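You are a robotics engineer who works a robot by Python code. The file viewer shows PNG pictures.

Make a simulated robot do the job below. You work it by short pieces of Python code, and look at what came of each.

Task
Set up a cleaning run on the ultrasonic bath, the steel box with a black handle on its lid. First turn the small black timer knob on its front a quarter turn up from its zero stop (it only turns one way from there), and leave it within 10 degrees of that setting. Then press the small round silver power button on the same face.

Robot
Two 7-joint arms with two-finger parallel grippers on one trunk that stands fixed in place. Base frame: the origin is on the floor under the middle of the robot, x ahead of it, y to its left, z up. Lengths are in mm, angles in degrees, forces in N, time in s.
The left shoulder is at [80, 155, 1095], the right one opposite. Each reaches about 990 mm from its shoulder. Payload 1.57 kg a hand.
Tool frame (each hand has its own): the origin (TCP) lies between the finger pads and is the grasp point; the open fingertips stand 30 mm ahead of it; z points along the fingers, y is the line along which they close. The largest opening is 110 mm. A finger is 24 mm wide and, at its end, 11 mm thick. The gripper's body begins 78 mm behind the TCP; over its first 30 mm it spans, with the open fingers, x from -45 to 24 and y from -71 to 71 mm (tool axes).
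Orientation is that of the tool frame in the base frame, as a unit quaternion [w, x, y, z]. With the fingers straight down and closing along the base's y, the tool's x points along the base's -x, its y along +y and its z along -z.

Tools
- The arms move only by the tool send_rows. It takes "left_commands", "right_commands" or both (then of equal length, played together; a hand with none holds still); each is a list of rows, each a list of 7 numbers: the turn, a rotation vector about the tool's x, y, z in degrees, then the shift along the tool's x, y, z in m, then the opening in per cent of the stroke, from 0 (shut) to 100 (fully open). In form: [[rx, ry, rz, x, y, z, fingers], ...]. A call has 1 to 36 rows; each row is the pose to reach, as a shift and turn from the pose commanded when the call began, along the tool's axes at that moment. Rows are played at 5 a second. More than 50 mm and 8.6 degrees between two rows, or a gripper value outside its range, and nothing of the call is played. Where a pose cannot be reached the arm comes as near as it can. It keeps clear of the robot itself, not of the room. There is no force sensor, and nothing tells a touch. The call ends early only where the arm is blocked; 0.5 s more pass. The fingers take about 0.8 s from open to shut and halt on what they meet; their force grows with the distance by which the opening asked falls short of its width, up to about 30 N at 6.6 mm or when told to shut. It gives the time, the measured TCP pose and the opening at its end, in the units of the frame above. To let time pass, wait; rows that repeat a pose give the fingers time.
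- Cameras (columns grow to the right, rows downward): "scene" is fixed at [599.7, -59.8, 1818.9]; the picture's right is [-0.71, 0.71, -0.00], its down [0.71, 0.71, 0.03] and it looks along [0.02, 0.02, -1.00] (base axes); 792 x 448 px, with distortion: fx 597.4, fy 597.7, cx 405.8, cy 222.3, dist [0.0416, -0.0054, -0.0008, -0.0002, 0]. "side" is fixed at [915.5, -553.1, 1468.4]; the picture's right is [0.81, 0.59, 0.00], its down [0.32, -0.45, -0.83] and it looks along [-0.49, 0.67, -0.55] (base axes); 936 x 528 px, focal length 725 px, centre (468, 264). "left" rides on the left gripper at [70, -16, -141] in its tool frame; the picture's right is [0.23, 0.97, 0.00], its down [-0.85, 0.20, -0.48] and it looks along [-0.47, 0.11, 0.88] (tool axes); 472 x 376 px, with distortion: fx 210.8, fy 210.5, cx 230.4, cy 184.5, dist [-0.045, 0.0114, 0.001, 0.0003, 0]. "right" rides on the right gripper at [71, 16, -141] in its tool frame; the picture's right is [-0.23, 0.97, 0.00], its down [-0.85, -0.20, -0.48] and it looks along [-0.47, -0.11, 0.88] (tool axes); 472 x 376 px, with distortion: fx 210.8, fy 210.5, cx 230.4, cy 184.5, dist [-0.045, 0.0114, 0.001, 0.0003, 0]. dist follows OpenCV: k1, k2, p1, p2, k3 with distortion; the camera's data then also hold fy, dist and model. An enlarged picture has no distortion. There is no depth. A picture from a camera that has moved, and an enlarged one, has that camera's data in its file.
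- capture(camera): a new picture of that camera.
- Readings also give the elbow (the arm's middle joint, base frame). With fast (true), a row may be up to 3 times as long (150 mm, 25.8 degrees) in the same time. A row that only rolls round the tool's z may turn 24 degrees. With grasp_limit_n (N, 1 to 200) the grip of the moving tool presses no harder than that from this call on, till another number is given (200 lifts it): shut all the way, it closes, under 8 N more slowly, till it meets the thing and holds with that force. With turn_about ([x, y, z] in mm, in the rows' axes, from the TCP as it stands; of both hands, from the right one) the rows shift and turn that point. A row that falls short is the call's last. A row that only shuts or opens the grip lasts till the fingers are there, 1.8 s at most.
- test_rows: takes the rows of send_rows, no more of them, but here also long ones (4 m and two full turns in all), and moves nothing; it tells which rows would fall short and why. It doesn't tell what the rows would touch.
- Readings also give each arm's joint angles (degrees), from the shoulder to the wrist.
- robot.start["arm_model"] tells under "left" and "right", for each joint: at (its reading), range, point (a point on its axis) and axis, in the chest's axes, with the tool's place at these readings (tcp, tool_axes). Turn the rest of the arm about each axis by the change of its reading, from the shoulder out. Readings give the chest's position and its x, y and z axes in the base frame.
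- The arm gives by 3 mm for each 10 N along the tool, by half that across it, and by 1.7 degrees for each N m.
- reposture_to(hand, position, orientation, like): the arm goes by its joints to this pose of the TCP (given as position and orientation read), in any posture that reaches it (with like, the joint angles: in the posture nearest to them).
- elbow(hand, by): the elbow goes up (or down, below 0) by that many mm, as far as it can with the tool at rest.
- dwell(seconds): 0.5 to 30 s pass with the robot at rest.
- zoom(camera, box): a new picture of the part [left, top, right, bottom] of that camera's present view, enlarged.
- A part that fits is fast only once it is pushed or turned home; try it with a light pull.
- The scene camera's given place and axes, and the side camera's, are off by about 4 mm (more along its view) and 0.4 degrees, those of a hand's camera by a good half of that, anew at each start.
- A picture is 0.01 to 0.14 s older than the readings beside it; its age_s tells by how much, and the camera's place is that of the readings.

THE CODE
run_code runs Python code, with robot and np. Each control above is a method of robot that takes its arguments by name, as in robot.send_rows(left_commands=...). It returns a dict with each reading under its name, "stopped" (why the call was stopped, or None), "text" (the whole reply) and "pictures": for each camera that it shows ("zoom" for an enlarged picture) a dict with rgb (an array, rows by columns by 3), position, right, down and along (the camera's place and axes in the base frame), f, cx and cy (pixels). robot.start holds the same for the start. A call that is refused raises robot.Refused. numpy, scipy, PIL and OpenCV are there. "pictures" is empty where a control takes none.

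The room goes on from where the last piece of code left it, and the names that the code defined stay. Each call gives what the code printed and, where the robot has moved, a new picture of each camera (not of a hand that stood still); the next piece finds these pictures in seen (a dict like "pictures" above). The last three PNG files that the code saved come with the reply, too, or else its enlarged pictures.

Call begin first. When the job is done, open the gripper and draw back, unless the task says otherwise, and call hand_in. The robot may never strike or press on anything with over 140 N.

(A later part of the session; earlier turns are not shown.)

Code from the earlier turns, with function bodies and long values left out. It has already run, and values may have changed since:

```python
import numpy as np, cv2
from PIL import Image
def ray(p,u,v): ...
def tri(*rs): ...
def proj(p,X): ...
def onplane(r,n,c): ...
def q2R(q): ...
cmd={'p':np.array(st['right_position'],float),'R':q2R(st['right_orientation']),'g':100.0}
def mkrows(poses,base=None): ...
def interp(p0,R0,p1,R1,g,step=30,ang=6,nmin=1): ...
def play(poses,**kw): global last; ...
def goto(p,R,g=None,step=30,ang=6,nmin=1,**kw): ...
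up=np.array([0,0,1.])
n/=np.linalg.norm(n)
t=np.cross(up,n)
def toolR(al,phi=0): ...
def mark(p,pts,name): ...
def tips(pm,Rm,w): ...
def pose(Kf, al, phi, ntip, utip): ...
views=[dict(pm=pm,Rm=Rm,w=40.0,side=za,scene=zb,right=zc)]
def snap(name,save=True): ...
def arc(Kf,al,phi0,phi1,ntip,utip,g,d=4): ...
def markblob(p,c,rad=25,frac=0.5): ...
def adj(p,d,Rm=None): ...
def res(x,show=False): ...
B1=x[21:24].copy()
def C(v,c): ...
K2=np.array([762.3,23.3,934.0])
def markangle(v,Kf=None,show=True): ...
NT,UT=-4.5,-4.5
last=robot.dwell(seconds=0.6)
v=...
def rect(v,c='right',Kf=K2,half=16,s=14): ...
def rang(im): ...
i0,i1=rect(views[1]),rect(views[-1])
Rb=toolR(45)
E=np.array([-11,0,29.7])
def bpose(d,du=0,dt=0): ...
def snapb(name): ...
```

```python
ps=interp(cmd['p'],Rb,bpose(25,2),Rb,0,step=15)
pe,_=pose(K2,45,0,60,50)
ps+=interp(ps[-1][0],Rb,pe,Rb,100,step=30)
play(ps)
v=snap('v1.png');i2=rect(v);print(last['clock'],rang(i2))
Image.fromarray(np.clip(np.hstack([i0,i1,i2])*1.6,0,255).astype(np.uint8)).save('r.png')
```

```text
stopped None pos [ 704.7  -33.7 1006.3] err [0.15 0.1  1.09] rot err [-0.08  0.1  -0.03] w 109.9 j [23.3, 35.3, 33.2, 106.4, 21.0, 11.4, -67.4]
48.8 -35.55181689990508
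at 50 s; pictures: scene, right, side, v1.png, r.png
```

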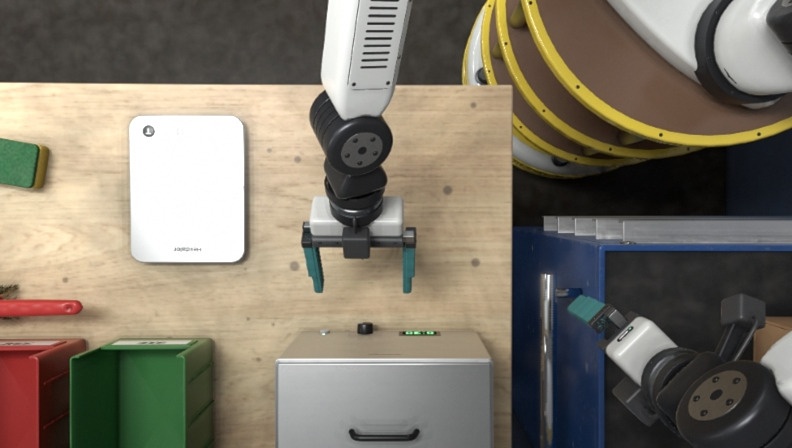

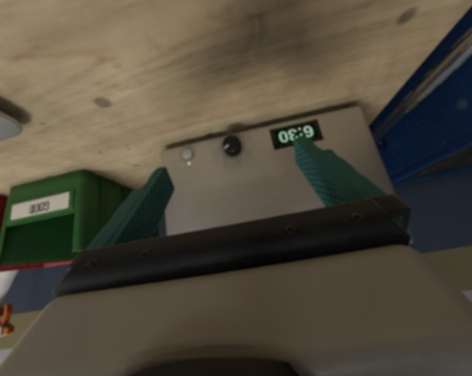

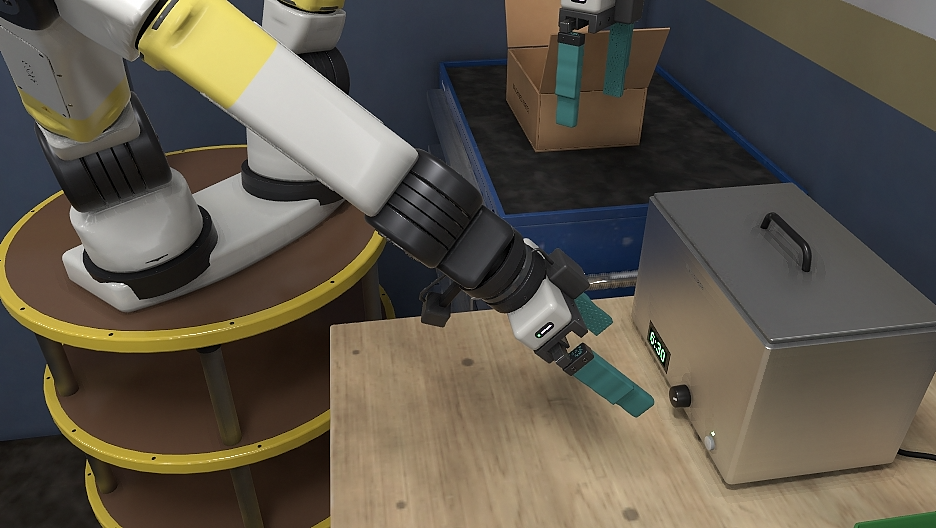

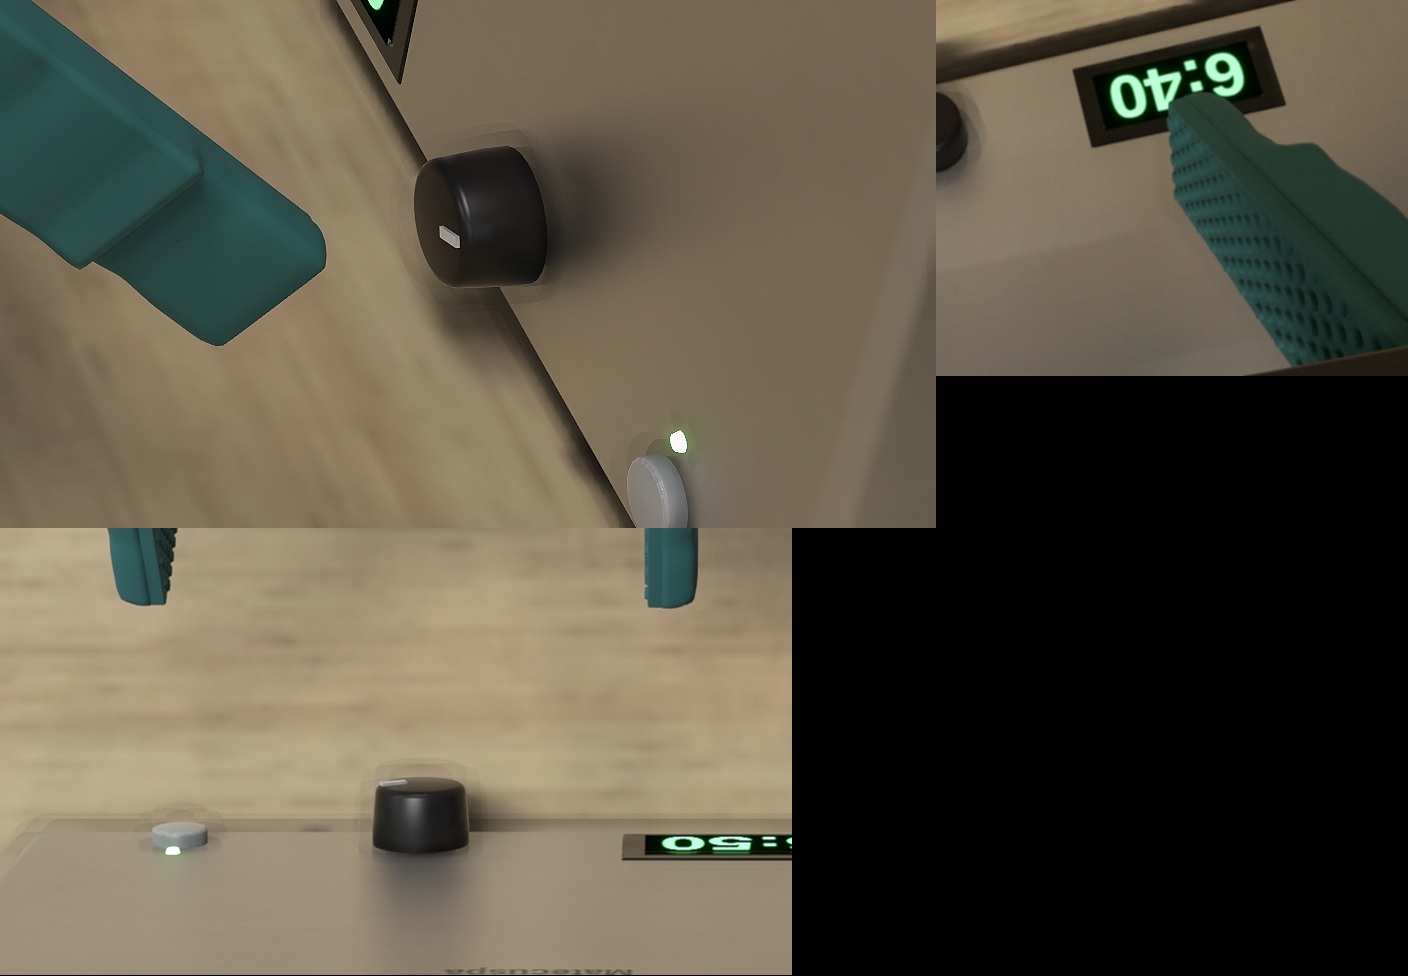

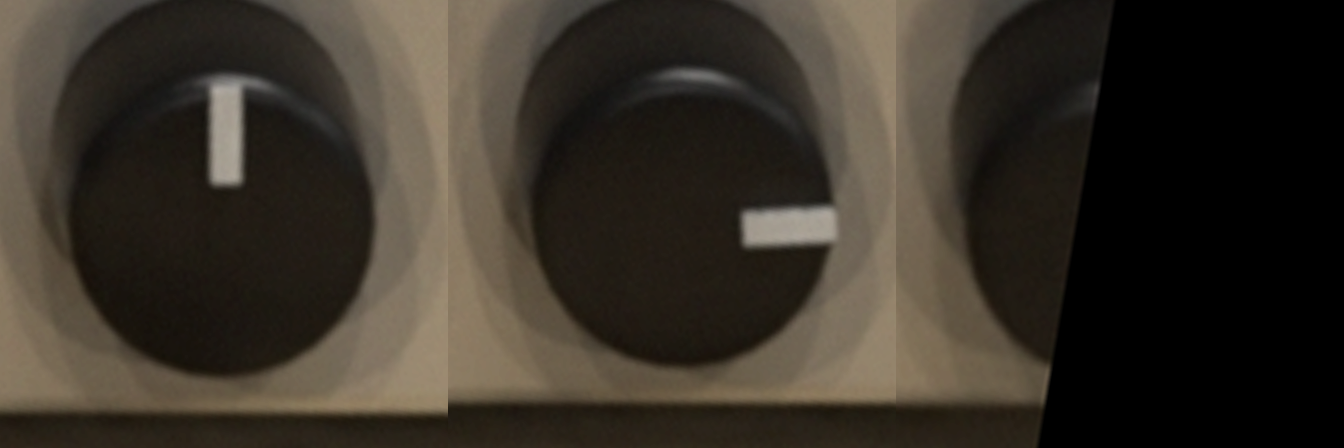

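```python
goto(cmd['p']-Rb[:,2]*90,Rb,g=100,step=45)
```

```text
stopped None pos [ 661.   -79.9 1071.2] err [ 1.7  -1.35  2.35] rot err [-0.08  0.1  -0.03] w 109.9 j [33.8, 24.0, 38.9, 111.7, 26.0, 19.4, -71.3]
at 53 s; pictures: scene, right, side
```

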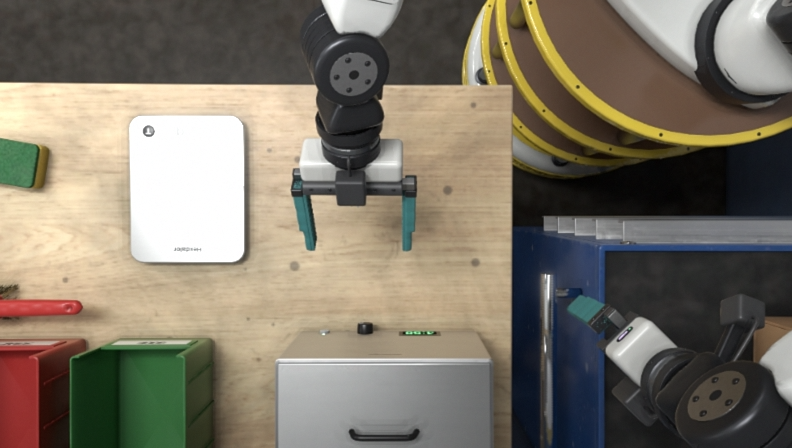

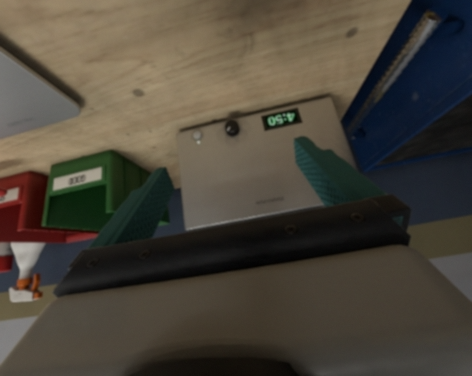

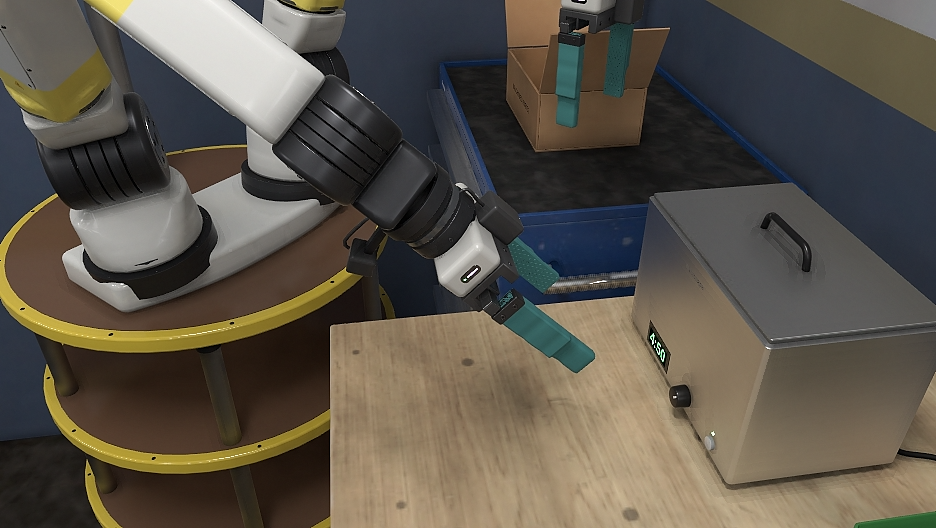

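Request:
hand_in()

```text
Handed in.
```

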